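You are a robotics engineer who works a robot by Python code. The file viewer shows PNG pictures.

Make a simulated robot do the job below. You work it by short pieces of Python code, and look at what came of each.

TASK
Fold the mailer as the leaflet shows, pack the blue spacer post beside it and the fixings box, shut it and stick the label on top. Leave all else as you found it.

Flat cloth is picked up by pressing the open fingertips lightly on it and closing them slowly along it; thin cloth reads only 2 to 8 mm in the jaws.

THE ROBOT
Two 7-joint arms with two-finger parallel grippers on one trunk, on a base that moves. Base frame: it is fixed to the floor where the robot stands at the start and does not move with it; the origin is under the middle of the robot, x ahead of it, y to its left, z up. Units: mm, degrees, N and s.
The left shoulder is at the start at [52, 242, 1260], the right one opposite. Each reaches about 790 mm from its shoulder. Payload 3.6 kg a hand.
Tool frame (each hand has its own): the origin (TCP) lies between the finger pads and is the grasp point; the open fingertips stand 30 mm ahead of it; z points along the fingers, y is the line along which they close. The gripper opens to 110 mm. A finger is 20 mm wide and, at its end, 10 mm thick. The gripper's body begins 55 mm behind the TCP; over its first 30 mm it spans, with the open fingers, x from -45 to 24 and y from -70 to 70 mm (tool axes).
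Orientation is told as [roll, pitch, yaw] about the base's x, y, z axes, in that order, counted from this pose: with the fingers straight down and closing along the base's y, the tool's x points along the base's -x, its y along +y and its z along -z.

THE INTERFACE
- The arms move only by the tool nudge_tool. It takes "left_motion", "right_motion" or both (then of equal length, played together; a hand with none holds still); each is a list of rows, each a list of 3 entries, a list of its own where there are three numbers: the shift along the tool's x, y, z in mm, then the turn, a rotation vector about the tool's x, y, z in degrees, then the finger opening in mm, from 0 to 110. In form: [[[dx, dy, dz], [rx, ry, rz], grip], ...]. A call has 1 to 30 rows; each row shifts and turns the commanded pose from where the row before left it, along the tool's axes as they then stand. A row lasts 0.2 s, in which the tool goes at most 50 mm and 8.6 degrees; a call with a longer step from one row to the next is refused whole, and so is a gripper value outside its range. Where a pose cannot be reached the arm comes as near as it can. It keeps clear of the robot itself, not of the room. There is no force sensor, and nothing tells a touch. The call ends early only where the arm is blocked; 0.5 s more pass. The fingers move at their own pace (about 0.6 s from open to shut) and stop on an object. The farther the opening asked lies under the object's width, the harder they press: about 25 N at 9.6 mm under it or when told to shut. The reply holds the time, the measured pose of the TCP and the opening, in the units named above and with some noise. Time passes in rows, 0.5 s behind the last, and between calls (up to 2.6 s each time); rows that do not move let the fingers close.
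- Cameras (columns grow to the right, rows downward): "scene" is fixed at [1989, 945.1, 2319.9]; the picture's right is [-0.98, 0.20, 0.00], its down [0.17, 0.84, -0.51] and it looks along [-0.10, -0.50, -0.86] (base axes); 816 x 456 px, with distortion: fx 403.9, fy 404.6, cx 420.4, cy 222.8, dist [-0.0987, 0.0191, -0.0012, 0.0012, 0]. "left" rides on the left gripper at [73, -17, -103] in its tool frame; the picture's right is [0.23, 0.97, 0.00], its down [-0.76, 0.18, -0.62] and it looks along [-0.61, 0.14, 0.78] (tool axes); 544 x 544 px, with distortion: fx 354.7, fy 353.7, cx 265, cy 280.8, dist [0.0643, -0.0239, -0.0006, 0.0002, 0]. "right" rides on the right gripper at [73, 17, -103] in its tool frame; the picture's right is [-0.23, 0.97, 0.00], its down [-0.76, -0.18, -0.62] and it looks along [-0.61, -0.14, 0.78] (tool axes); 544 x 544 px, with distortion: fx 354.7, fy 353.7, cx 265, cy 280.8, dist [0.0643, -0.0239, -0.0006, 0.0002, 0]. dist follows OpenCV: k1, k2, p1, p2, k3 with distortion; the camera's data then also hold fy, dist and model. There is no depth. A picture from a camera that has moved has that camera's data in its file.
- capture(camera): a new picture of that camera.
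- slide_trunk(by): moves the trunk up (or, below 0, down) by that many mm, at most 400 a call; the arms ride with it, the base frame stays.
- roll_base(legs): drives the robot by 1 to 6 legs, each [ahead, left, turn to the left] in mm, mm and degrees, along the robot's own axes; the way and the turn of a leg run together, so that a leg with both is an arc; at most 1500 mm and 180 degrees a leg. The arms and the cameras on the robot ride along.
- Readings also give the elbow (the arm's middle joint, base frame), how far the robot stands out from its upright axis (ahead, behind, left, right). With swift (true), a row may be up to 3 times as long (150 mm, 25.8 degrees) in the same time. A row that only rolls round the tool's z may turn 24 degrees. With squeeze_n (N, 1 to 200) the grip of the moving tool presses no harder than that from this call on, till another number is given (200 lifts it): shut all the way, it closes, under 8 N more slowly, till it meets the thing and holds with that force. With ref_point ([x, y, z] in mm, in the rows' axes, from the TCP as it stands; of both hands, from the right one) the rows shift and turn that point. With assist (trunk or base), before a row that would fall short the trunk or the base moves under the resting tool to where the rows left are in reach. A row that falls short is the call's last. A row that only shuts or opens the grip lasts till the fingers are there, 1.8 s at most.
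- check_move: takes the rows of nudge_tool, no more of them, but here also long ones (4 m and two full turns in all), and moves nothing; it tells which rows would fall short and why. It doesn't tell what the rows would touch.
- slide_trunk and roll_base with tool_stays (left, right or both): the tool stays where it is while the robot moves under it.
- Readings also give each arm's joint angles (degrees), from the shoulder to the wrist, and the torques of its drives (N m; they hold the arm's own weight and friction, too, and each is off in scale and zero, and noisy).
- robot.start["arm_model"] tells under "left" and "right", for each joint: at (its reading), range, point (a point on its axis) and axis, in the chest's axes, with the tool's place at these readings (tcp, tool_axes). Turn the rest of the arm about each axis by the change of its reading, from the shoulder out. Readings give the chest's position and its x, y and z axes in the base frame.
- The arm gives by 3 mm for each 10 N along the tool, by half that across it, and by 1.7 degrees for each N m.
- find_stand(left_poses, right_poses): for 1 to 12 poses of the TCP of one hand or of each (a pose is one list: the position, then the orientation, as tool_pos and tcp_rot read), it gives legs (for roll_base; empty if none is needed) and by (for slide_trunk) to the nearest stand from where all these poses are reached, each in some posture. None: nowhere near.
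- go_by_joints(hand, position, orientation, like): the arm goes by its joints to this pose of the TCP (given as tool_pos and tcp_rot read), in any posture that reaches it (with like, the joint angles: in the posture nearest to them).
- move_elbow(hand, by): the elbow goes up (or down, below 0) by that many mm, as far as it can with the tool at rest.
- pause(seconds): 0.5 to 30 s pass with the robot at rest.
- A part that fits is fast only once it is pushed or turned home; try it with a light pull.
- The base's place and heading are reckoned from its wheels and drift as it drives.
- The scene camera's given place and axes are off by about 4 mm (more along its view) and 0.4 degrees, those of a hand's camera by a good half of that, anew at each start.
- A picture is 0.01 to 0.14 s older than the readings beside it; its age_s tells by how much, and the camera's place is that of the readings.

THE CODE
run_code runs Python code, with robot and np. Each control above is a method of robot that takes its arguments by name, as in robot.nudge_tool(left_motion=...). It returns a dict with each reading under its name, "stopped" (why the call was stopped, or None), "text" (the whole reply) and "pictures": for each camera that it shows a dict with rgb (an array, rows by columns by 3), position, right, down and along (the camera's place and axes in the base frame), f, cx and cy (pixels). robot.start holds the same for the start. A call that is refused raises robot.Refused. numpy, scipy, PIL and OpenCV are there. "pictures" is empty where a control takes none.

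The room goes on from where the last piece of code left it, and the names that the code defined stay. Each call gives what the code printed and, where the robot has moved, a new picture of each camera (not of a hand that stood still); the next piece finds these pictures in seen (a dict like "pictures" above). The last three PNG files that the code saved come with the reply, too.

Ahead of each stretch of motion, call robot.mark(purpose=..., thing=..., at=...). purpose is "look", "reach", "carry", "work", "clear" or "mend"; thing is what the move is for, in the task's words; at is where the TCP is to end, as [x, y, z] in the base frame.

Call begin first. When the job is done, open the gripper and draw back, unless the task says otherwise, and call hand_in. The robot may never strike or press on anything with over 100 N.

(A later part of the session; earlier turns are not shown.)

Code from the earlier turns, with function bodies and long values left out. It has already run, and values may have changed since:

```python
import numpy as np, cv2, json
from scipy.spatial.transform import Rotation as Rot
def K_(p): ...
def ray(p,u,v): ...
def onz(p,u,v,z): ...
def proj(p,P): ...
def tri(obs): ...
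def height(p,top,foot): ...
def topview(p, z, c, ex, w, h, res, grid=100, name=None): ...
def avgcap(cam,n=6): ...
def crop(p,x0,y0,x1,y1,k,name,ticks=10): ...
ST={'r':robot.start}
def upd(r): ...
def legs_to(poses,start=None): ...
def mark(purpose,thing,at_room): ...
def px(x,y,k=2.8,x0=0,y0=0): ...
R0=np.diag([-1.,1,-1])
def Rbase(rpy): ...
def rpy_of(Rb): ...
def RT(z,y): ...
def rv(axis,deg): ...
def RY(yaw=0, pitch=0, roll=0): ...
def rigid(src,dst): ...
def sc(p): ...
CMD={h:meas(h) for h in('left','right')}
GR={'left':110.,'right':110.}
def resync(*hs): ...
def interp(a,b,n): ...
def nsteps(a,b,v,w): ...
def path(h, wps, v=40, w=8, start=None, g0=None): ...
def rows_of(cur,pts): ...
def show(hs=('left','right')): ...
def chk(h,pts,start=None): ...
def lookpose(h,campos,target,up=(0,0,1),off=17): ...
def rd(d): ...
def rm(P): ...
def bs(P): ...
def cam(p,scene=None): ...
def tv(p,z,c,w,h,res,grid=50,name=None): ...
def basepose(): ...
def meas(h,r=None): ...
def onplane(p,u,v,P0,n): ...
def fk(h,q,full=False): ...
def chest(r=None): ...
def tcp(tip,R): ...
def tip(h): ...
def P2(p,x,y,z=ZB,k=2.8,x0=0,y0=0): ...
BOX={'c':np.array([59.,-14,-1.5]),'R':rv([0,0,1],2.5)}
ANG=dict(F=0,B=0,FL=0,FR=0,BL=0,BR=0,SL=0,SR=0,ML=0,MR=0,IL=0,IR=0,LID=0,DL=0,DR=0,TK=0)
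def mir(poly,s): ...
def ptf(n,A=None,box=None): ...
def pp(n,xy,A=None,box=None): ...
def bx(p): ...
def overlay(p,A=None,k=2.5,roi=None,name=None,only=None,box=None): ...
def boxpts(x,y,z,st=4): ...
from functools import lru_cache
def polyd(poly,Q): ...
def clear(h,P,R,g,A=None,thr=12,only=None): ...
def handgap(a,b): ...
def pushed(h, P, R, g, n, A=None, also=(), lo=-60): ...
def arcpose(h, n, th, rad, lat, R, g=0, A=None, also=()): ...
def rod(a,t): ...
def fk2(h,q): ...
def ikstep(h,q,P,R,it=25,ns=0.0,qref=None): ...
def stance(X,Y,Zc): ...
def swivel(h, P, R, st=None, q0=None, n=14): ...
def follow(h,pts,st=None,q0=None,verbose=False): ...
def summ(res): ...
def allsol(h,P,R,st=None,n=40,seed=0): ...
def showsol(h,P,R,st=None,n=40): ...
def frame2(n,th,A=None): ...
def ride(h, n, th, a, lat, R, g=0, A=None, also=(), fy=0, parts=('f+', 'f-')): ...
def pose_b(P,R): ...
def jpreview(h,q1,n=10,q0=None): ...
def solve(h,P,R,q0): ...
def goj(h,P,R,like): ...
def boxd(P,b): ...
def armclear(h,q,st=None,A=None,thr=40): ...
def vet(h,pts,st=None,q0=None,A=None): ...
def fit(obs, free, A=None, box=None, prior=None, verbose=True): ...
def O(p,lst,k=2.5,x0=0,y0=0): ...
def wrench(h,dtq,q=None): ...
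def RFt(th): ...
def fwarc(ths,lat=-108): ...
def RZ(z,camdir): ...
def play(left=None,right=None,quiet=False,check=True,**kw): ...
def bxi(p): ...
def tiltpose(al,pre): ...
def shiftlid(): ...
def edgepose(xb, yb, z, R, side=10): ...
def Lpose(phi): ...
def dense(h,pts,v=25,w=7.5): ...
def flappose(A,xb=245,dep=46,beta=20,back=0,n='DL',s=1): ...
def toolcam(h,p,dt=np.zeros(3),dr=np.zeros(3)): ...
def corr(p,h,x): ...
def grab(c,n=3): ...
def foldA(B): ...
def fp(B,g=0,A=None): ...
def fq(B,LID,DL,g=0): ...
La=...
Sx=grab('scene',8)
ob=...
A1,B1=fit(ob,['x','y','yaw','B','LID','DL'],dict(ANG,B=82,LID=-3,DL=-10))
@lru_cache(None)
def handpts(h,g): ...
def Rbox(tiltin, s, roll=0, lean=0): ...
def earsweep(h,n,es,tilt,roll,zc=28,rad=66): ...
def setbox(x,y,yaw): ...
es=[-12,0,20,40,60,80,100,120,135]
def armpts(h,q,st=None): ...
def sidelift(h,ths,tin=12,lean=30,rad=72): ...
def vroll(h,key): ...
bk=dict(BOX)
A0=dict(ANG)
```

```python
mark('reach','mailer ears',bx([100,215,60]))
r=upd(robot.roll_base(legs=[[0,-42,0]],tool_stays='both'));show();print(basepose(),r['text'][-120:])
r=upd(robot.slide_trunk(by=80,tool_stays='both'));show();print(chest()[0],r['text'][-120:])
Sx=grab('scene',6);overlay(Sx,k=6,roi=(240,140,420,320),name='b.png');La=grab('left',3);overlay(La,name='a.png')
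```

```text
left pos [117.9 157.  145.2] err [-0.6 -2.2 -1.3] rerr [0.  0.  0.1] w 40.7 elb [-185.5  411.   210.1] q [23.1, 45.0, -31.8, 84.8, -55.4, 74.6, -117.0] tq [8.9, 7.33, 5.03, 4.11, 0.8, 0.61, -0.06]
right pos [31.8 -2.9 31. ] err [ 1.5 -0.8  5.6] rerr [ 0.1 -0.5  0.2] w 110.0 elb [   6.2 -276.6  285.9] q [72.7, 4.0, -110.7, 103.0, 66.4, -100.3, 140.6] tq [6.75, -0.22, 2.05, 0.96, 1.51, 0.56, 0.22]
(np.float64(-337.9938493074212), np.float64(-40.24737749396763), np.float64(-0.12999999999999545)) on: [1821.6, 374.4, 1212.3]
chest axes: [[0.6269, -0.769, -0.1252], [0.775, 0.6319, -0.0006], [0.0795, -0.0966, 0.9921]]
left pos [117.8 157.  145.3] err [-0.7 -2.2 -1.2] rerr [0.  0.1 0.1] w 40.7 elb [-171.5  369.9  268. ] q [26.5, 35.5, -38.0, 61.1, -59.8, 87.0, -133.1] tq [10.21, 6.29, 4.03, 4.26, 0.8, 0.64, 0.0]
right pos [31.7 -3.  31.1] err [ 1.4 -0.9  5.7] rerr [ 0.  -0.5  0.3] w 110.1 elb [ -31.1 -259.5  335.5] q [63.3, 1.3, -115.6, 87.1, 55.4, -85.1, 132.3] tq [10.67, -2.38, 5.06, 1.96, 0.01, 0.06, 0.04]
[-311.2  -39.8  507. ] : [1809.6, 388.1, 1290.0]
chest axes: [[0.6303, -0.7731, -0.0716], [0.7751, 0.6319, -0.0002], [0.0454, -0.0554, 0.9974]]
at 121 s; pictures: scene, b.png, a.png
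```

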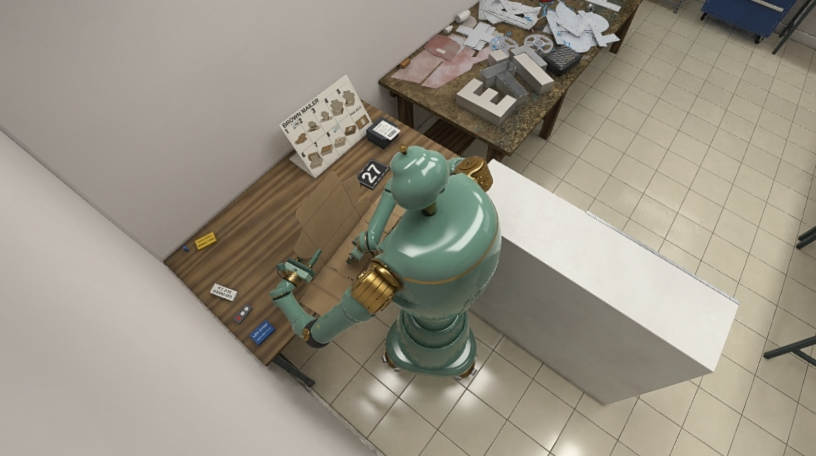

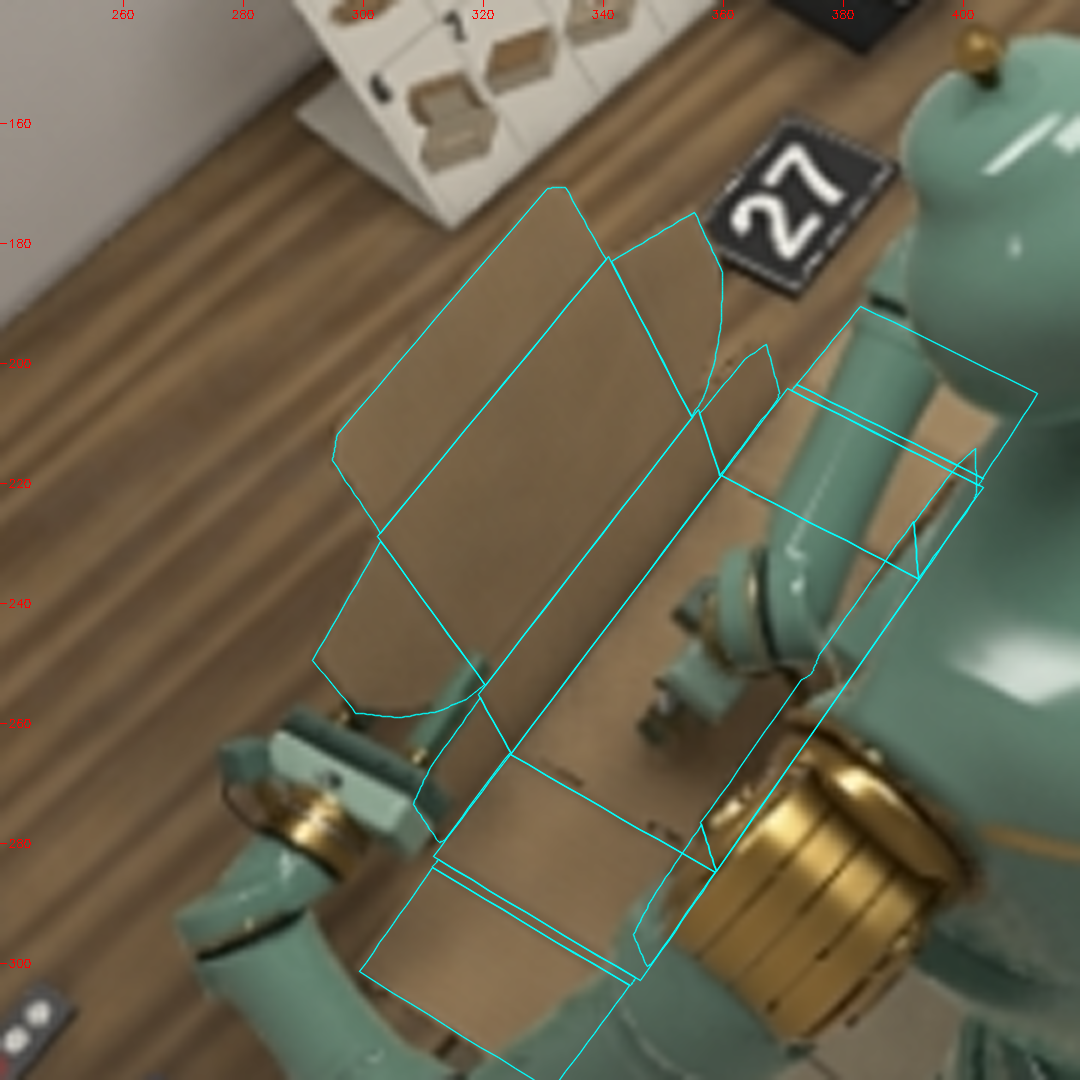

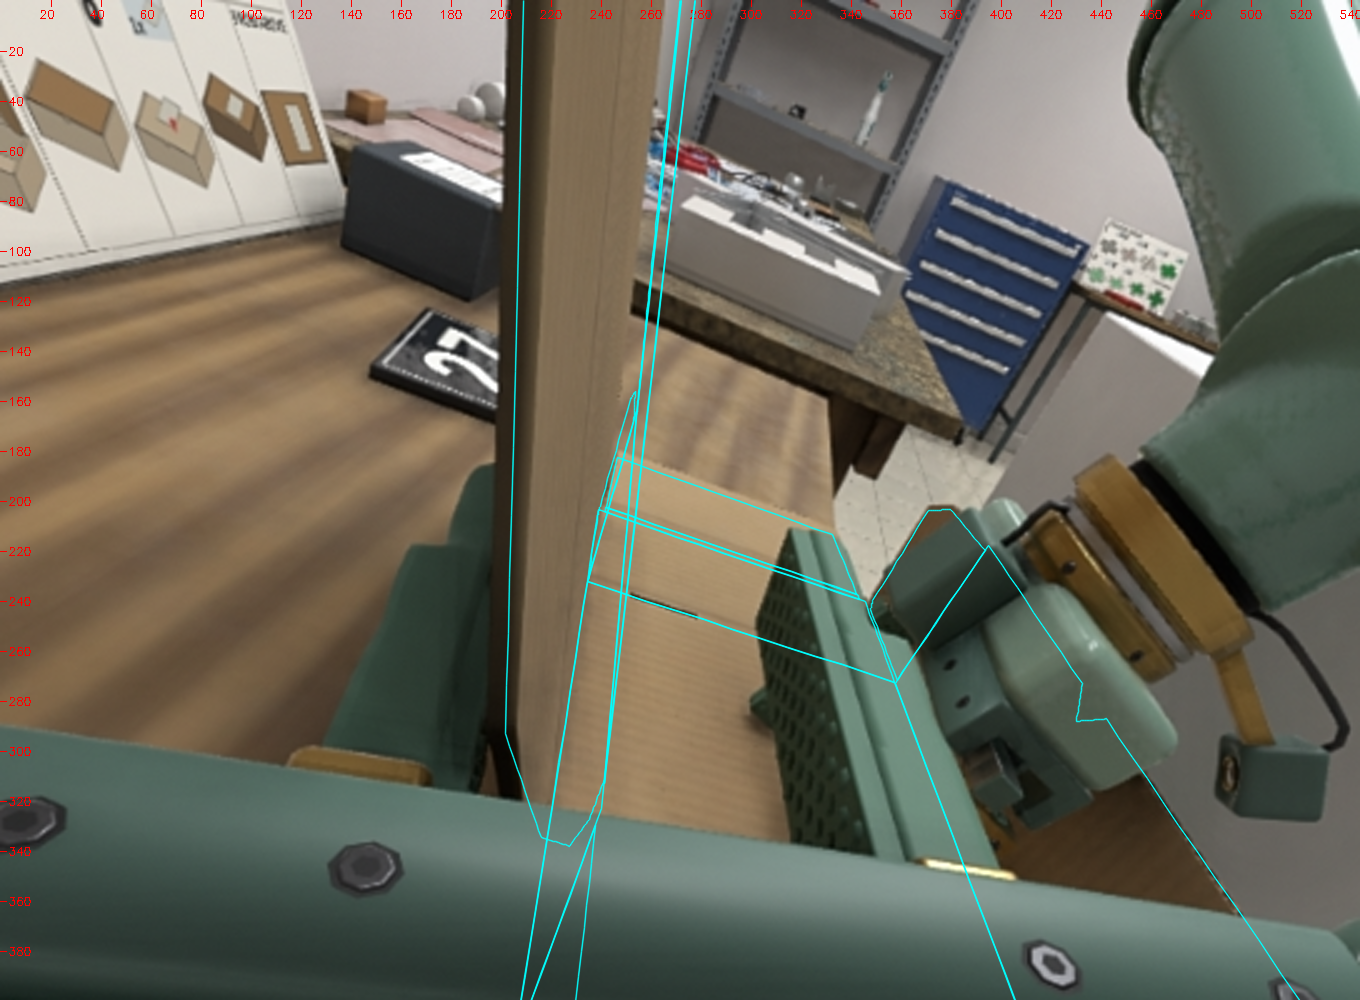

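```python
resync('left');GR['left']=40.7
PL,RLm=CMD['left']
RB=rv([0,0,1],-7.9)@Rbox(35,1,25,-8)
pl=path('left',[(PL+[0,38,22],rv([1,0,0],14)@RLm,41),(tcp([140,222,130],RZ([-0.05,-0.72,-0.69],[0,-0.3,1])),RZ([-0.05,-0.72,-0.69],[0,-0.3,1]),41),(tcp([150,205,100],RB),RB,0)],v=22,w=8)
pR,RRm=meas('right');Rd_=rv([0,0,1],-9.5);tg=np.array([35.,-51,0])+Rd_@(pR-BOX['c']*[1,1,0]);tg[2]=pR[2]-4.2
pr=[(*CMD['right'],110)]*5+path('right',[(CMD['right'][0]*[1,1,0]+[0,0,pR[2]-4.2],None,110),(tg,Rd_@CMD['right'][1],110)],v=5,w=1.3)
print(len(pl),len(pr),vet('left',pl),vet('right',pr));print([clear('left',*p,thr=8) for p in pl[:7]])
bk=dict(BOX);setbox(36,-50,0);print([clear('left',*p,thr=15) for p in pl[7:]]);BOX.update(bk)
```

```text
15 14 maxerr 0.0 margin 3 (j7) elbY 394..425 elbZ 286..364 qend [  56.   44.  -67.   66. -101.   87. -169.] {'wall': 53, 'DL': 60} maxerr 0.0 margin 24 (j2) elbY -288..-261 elbZ 321..331 qend [  60.    6. -112.   90.   56.  -92.  140.] {}
[{'f-:DL': 1.6}, {'f-:DL': 2.4}, {}, {}, {}, {}, {}]
[{}, {}, {}, {}, {}, {}, {}, {}]
at 121 s; pictures: none, as the robot has not moved
```

```python
RB=rv([0,0,1],-7.9)@Rbox(45,1,85,-8)
pl=path('left',[(PL+[0,38,22],rv([1,0,0],14)@RLm,41),(tcp([140,222,125],RB),RB,41),(tcp([160,195,85],RB),RB,0)],v=20,w=8)
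print(vet('left',pl))
RV=R0.copy()
pr2=path('right',[(pr[-1][0]+[3,-3,14],None,110),(tcp([36,-100,12],RV),RV,104)],start=pr[-1][:2],v=16,w=6)
bk=dict(BOX);setbox(36,-50,0);print([clear('right',*p,thr=9,only=['F','FR','LID','B']) for p in pr2],[clear('left',*p,thr=15) for p in pl[7:]]);BOX.update(bk)
mark('work','mailer',pr[-1][0])
if play(pl,pr+pr2):
    setbox(36,-50,0)
    La=grab('left',3);overlay(La,name='a.png');Ra=grab('right',3);overlay(Ra,name='b.png');Sx=grab('scene',6);overlay(Sx,k=6,roi=(260,140,440,320),name='c.png')
```

```text
maxerr 0.0 margin 43 (j7) elbY 375..422 elbZ 280..362 qend [  52.   38.  -62.   53.  -95.   89. -122.] {'wall': 56}
[{}, {}, {}, {}, {}, {}] [{}, {}, {}, {}]
left pos [161.7 217.8 104.1] err [-1.2  1.6 -1.9] rerr [-0.1 -0.2  0. ] w 0.0 elb [-85.3 370.8 346.4] q [52.4, 37.8, -61.8, 51.5, -94.4, 89.5, -122.9] tq [14.8, 4.48, 4.43, 2.43, 0.61, 0.45, -0.01]
right pos [ 37.2 -97.3  47. ] err [1.2 2.7 5. ] rerr [ 0.4 -0.4  0.3] w 103.9 elb [ -20.5 -351.6  371.2] q [68.8, 17.6, -109.6, 90.5, 84.2, -76.3, 104.6] tq [13.98, -0.84, 6.26, 1.82, -0.03, -0.06, 0.01]
at 125 s; pictures: scene, right, left, a.png, b.png, c.png
```

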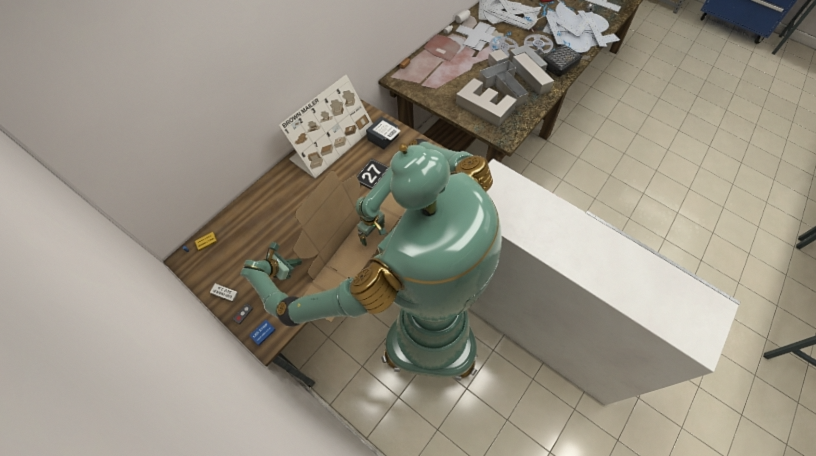

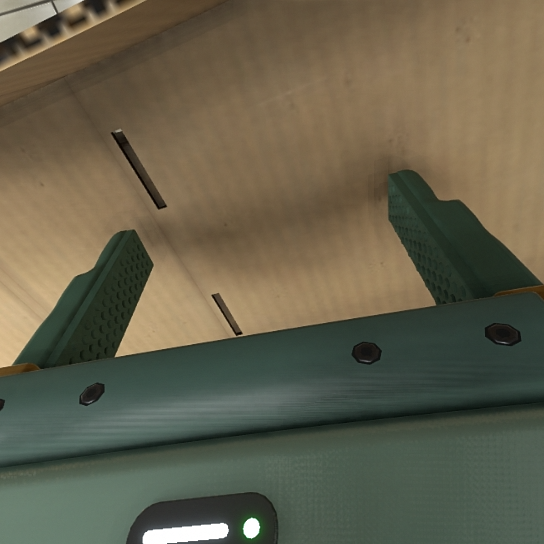

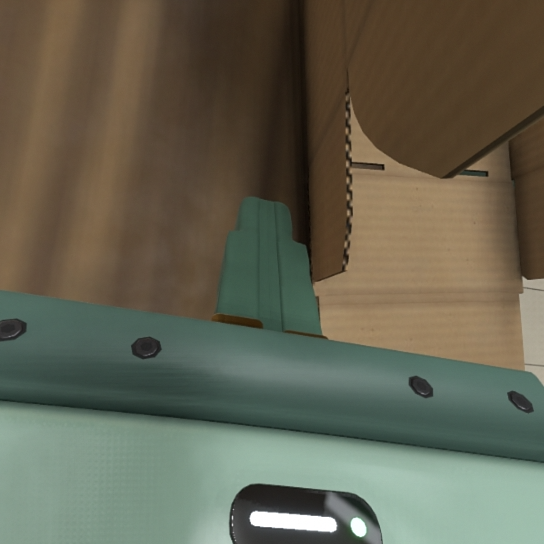

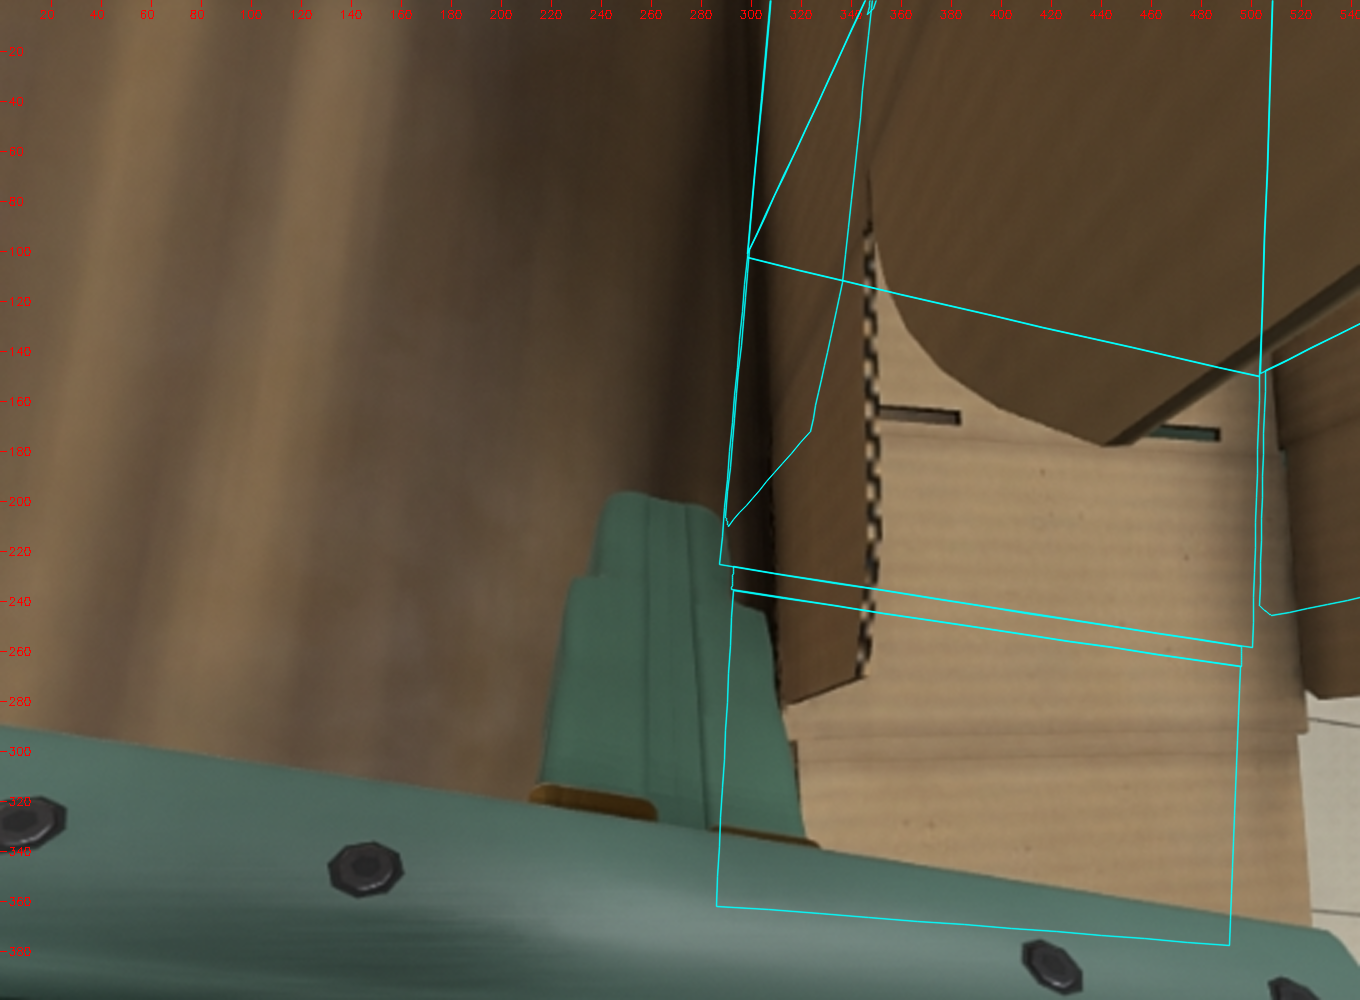

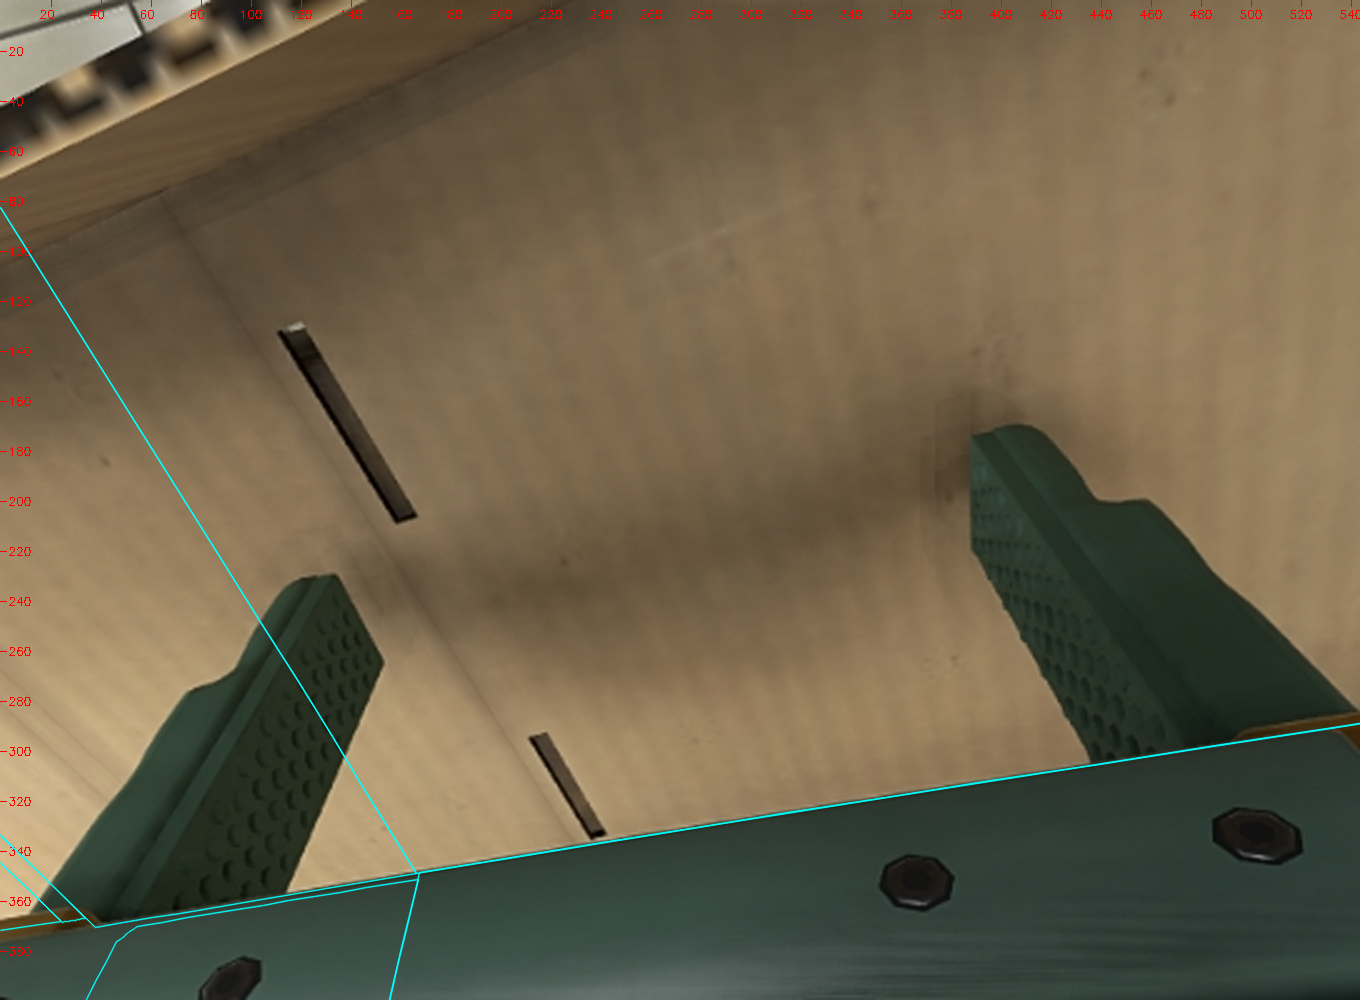

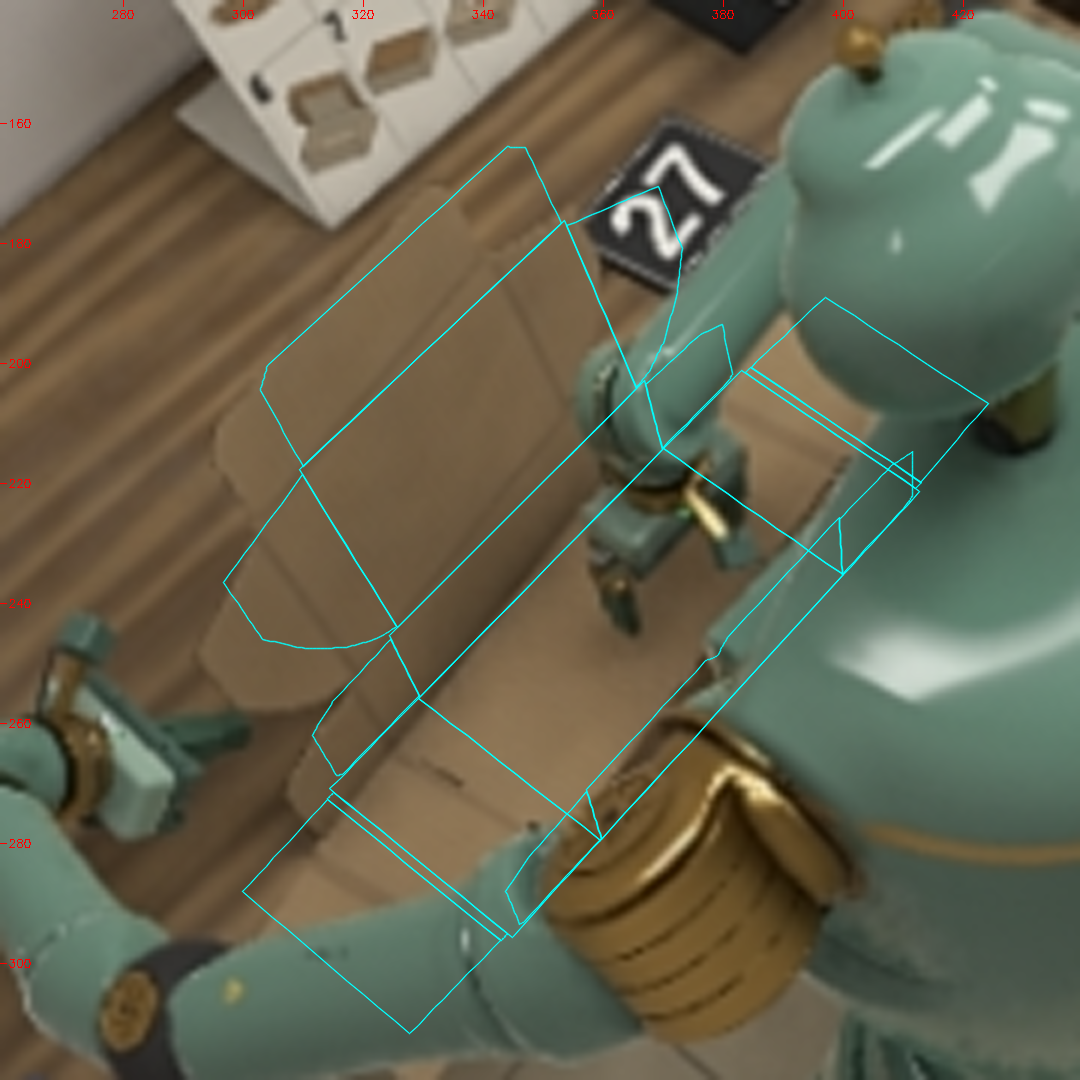

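```python
resync();GR['right']=104.
setbox(40,-17,7.9)
A1,B1=fit(O(Ra,[('floor',(-63,-125.7,1),(291,327)),('floor',(-28,-125.7,1),(406,519)),('floor',(27.7,-125.7,1),(538,736)),('floor',(63,-125.7,1),(599,836))])+O(La,[('floor',(27.7,125.7,1),(960,418)),('floor',(-63,125.7,1),(1220,435)),('BL',(155.5,211,0),(863,678)),('SL',(-87,220,1),(1308,732))]),['x','y','yaw','B'])
BOX.update(B1);yaw=Rot.from_matrix(BOX['R']).as_euler('xyz',degrees=True)[2]
p0=bx([0,-52,0]);R1_=RY(yaw);Rd_=rv([0,0,1],-yaw*1.08);p1=np.array([35.,-51,0])+Rd_@((p0-BOX['c'])*[1,1,0])
pr=path('right',[([*p0[:2],36],R1_,100,14),([*p0[:2],25],None,100,4),([*p1[:2],25],Rd_@R1_,100,5)],v=14,w=2.2)
mark('work','mailer',pr[-1][0])
if play(right=pr):
    setbox(36,-50,0)
    La=grab('left',3);overlay(La,name='a.png');Ra=grab('right',3);overlay(Ra,name='b.png')
```

```text
{'x': 41.6, 'y': -14.4, 'yaw': 6.9, 'B': 82.4} res [2.3 2.  1.3 0.3 1.9 1.3 4.2 1.3]
right pos [  35.  -104.9   29.5] err [ 0.5 -1.9  4.5] rerr [-0.1 -0.1  0.2] w 99.6 elb [ -25.2 -351.4  358.9] q [66.6, 17.9, -109.5, 88.4, 82.5, -75.1, 103.3] tq [10.01, 1.38, 3.05, 0.94, 0.18, -0.24, 0.15]
at 129 s; pictures: scene, right, a.png, b.png
```

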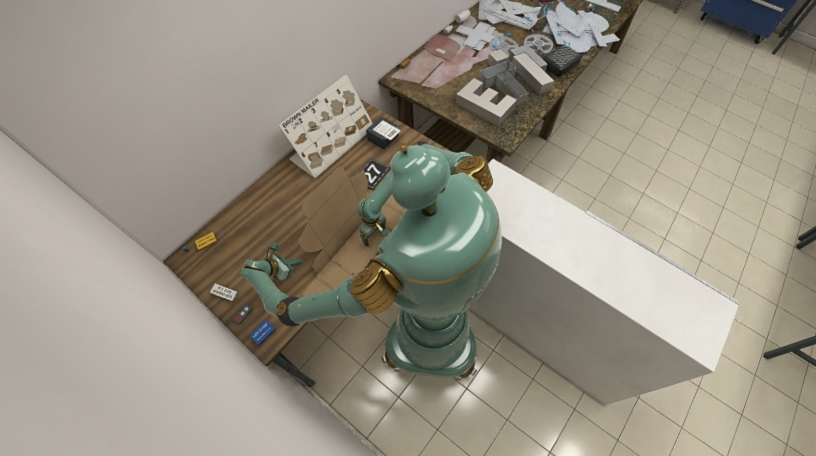

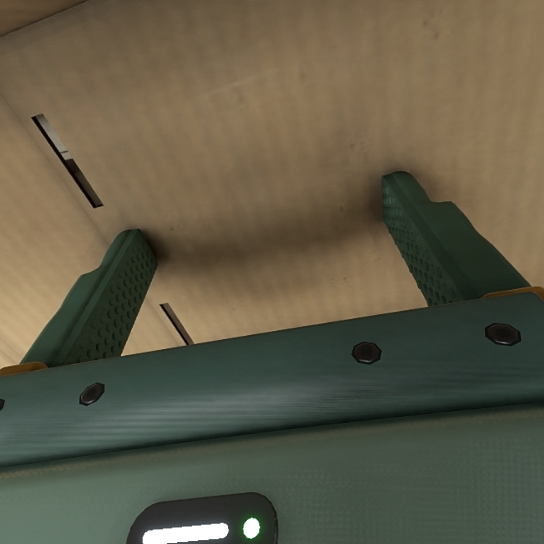

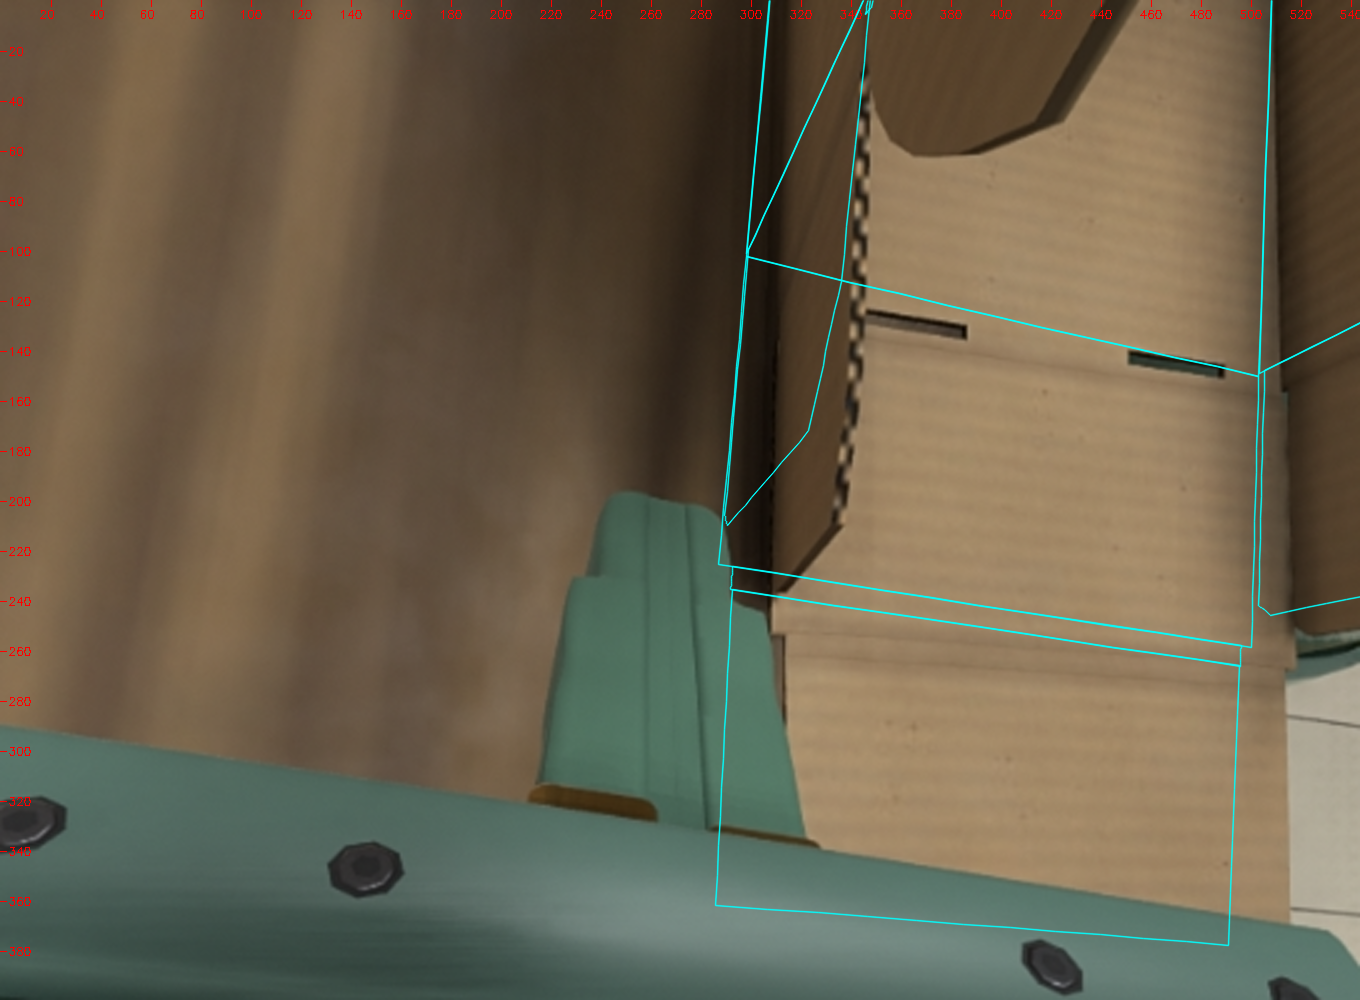

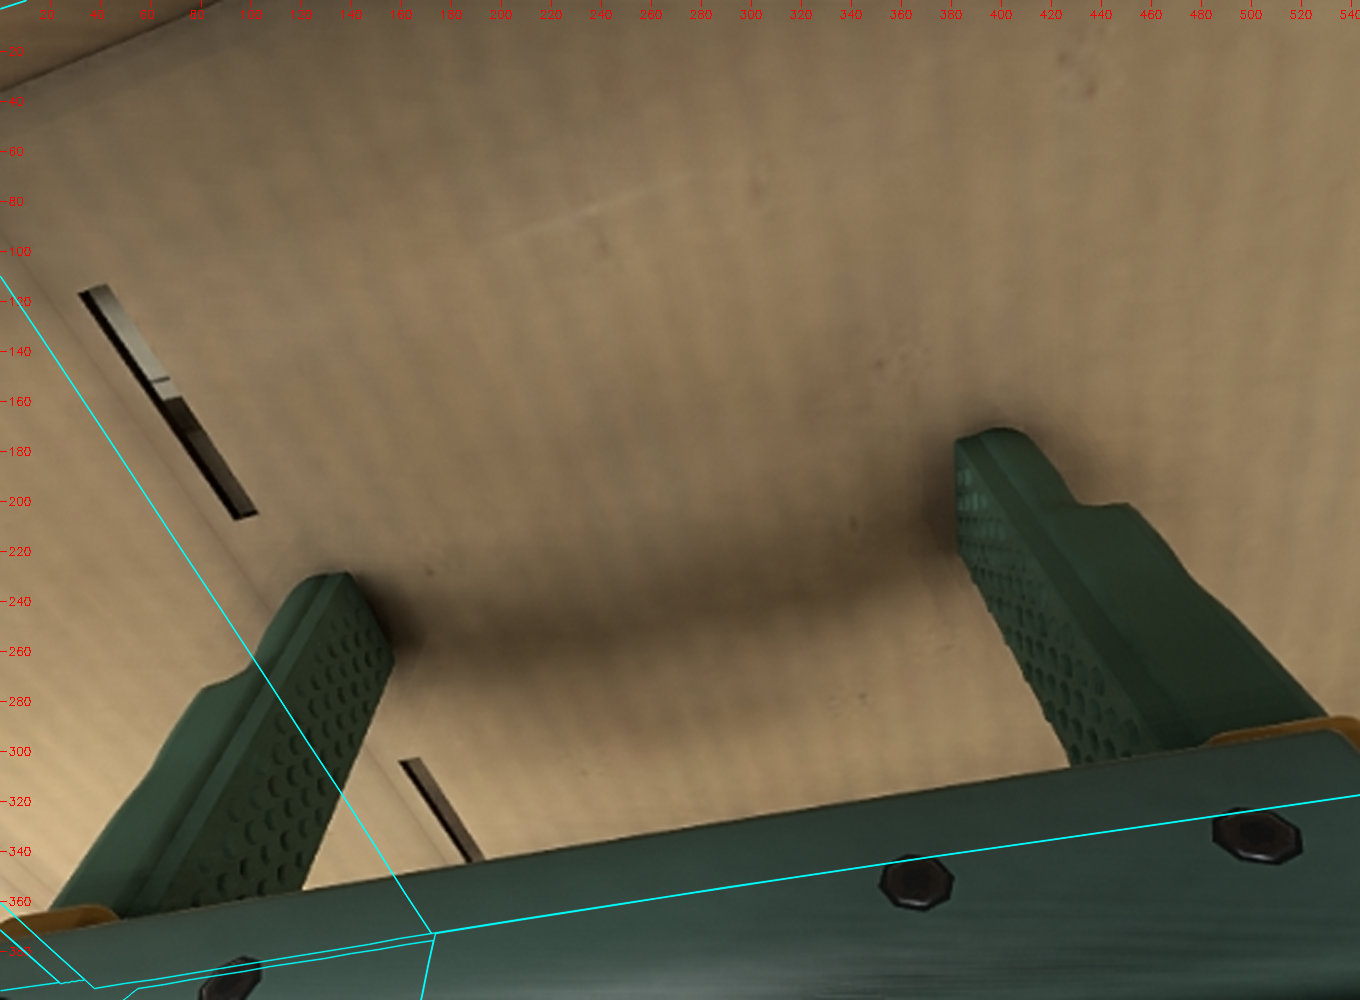

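```python
A1,B1=fit(O(Ra,[('floor',(-63,-125.7,1),(93,288)),('floor',(-28,-125.7,1),(247,516)),('floor',(27.7,-125.7,1),(409,760))])+O(La,[('floor',(27.7,125.7,1),(966,332)),('floor',(-63,125.7,1),(1223,371)),('floor',(-28,125.7,1),(1129,358)),('BL',(155.5,211,0),(838,525)),('SL',(-87,220,1),(1297,666)),('SL',(87,220,1),(771,632)),('DL',(248,200,0),(1050,118))]),['x','y','yaw','B','LID'])
BOX.update(B1);ANG.update(A1)
print('edge via slot',P2(Ra,192,432,-3.5,2.5),P2(Ra,174,398,-3.5,2.5))
def earsweep(h,n,es,tilt,roll,zc=28,rad=66,lean0=8):
    s=1 if h=='left' else -1;lean=-lean0 if n[0]=='B' else lean0;out=[]
    for e in es:
        R=Rbox(tilt,s,roll,lean*np.interp(e,[60,130],[1,0]));sg=1 if n[0]=='B' else -1
        out.append((ride(h,n,e,rad,sg*(87+zc),R),R,0))
    return out
es=[-14,-3,10,22,34,46,58,70,82,94,106,116,126,134]
b=earsweep('left','BL',es,45,85);f=earsweep('left','FL',es,22,45,lean0=4)
for n,sw in(('BL',b),('FL',f)):
    for p,e in list(zip(sw,es))[::2]+[(sw[-1],es[-1])]: print(n,e,bxi(p[0]+30*p[1][:,2]).round(),clear('left',*p,dict(ANG,**{n:max(e,0)}),thr=7),handgap(p,(*meas('right'),100)))
    print(vet('left',path('left',sw,v=25)))
```

```text
{'x': 32.9, 'y': -38.8, 'yaw': 3.6, 'B': 80.0, 'LID': 4.9} res [ 3.3  1.8  1.1  1.2  1.4  0.8  1.4  1.7  1.4 12.1]
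edge via slot [  -0.8 -169.    -3.5] [  -6.1 -168.7   -3.5]
BL -14 [129. 189.  21.] {} 213
BL 10 [ 96. 198.  27.] {'f+:BL': 0.0} 207
BL 34 [ 67. 192.  32.] {'f+:BL': 0.0} 193
BL 58 [ 43. 175.  36.] {'f+:BL': 0.0, 'f-:BL': 4.7} 172
BL 82 [ 29. 148.  39.] {'f+:BL': 0.0, 'f-:BL': 0.8} 144
BL 106 [ 27. 122.  39.] {'f+:BL': 3.3, 'f-:BL': 0.0} 117
BL 126 [ 33. 101.  38.] {'f+:BL': 6.2, 'f-:BL': 0.0} 97
BL 134 [37. 93. 37.] {'f-:BL': -0.0} 89
maxerr 0.0 margin 44 (j4) elbY 341..408 elbZ 287..335 qend [  32.   39.  -60.   89. -108.   55.  -85.] {'DL': 37}
FL -14 [-122.  189.   27.] {} 194
FL 10 [-93. 198.  28.] {'f-:FL': 0.0} 189
FL 34 [-62. 192.  29.] {'f-:FL': -0.0} 175
FL 58 [-38. 175.  29.] {'f-:FL': 0.0} 155
FL 82 [-24. 153.  29.] {'f-:FL': 0.0} 133
FL 106 [-20. 125.  30.] {'f+:FL': 4.4, 'f-:FL': 0.0} 106
FL 126 [-27. 101.  29.] {'f+:FL': 1.1, 'f-:FL': 0.0} 83
FL 134 [-33.  92.  29.] {'f+:FL': -0.0, 'f-:FL': 0.2} 74
maxerr 0.0 margin 7 (j5) elbY 384..465 elbZ 307..352 qend [  41.   41.  -79.  108. -146.   68.  -85.] {'wall': 13}
at 129 s; pictures: none, as the robot has not moved
```

```python
La=grab('left',3);Sx=grab('scene',8)
A2=dict(ANG,B=83,LID=-5,DL=-8)
overlay(La,A2,name='a.png');overlay(Sx,A2,k=6,roi=(260,140,440,320),name='b.png')
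```

```text
at 129 s; pictures: a.png, b.png
```

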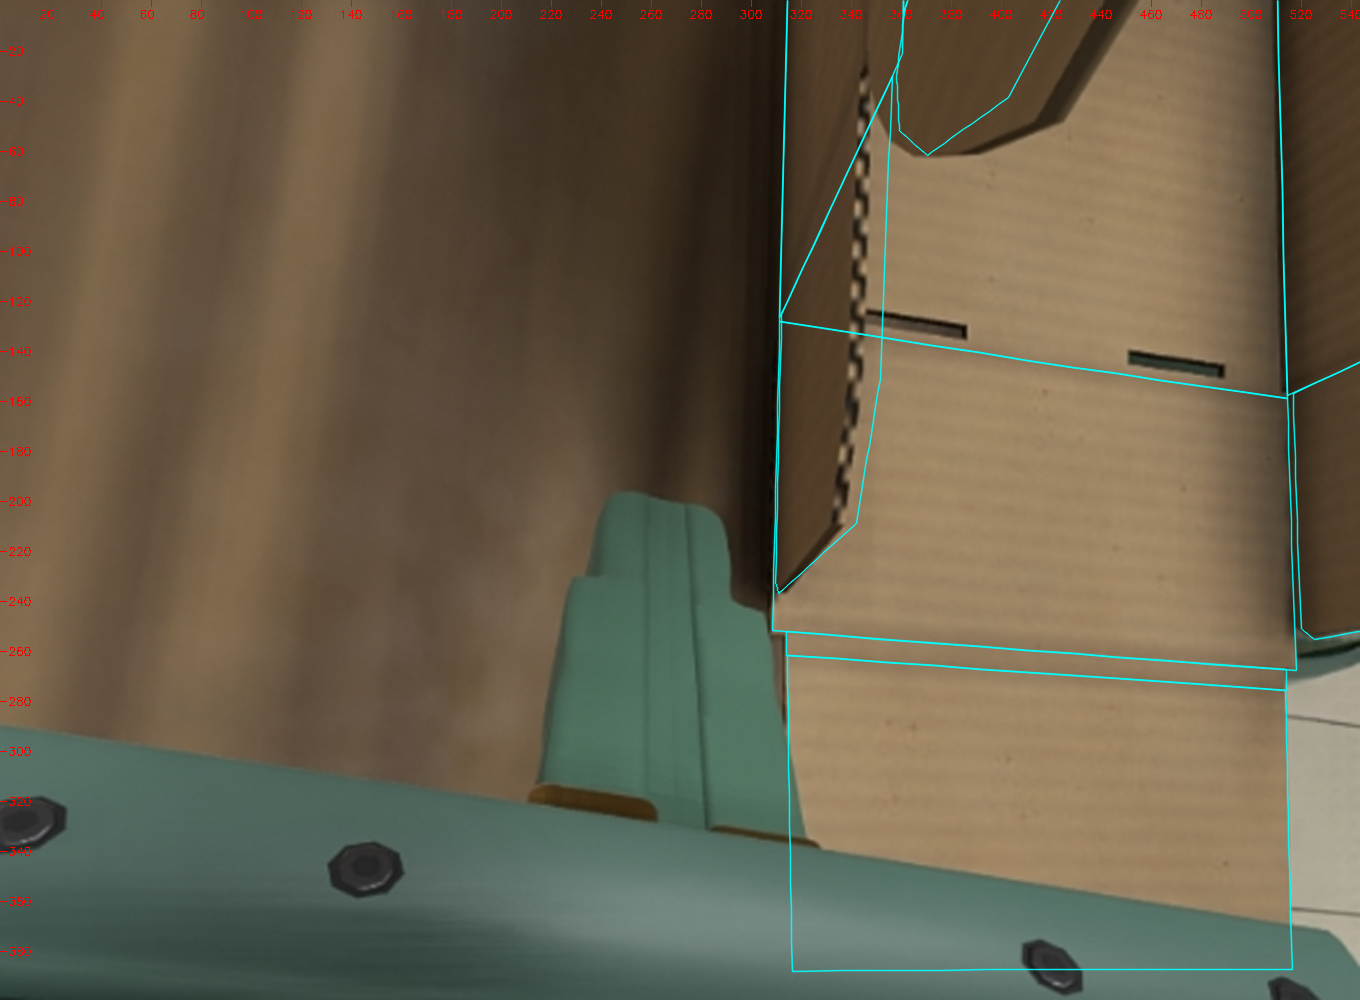

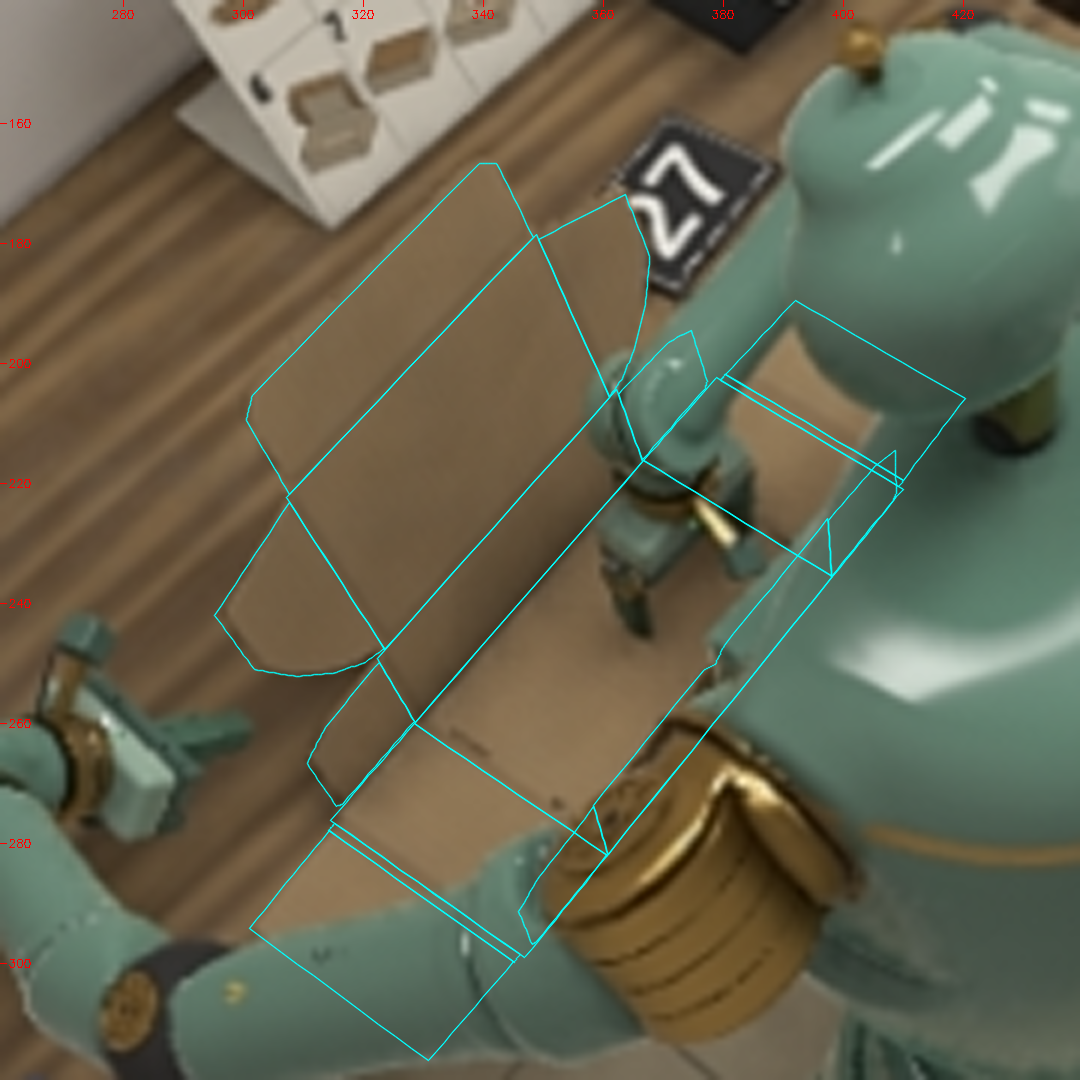

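```python
ANG.update(B=79.6,LID=-1,DL=-3)
resync('left')
b=earsweep('left','BL',es,45,85);back=earsweep('left','BL',[120,102,84,66],45,85)
app=path('left',b[:1],v=25);pl=path('left',b[1:]+b[-1:]+back,v=20,start=b[0][:2])
print([clear('left',*p,thr=8) for p in app],vet('left',app+pl))
mark('work','mailer back left ear',b[-1][0])
pr=path('right',[(CMD['right'][0]-[0,0,1.5],None,100)])
if play(app+pl,pr):
    La=grab('left',3);overlay(La,dict(ANG,BL=88),name='a.png');Sx=grab('scene',6);overlay(Sx,dict(ANG,BL=88),k=6,roi=(260,140,440,320),name='b.png')
```

```text
[{}, {}, {}, {}] maxerr 0.0 margin 44 (j4) elbY 340..408 elbZ 287..335 qend [ 33.  46. -58.  83. -96.  65. -98.] {'DL': 37}
left pos [ 62.7 152.8  58.2] err [1.7 1.  1.6] rerr [ 0.1  0.3 -0. ] w 0.0 elb [-162.3  406.4  313.8] q [33.7, 45.6, -59.1, 82.2, -95.4, 65.1, -98.0] tq [10.89, 5.71, 4.71, 3.78, 0.46, 0.16, 0.01]
right pos [  34.7 -105.2   29.4] err [ 0.2 -2.2  5.9] rerr [-0.  -0.3  0.3] w 99.6 elb [ -25.2 -351.4  358.9] q [66.6, 17.9, -109.5, 88.5, 82.4, -75.1, 103.2] tq [8.71, 1.26, 2.22, -0.56, 0.21, -0.31, 0.21]
at 134 s; pictures: scene, left, a.png, b.png
```

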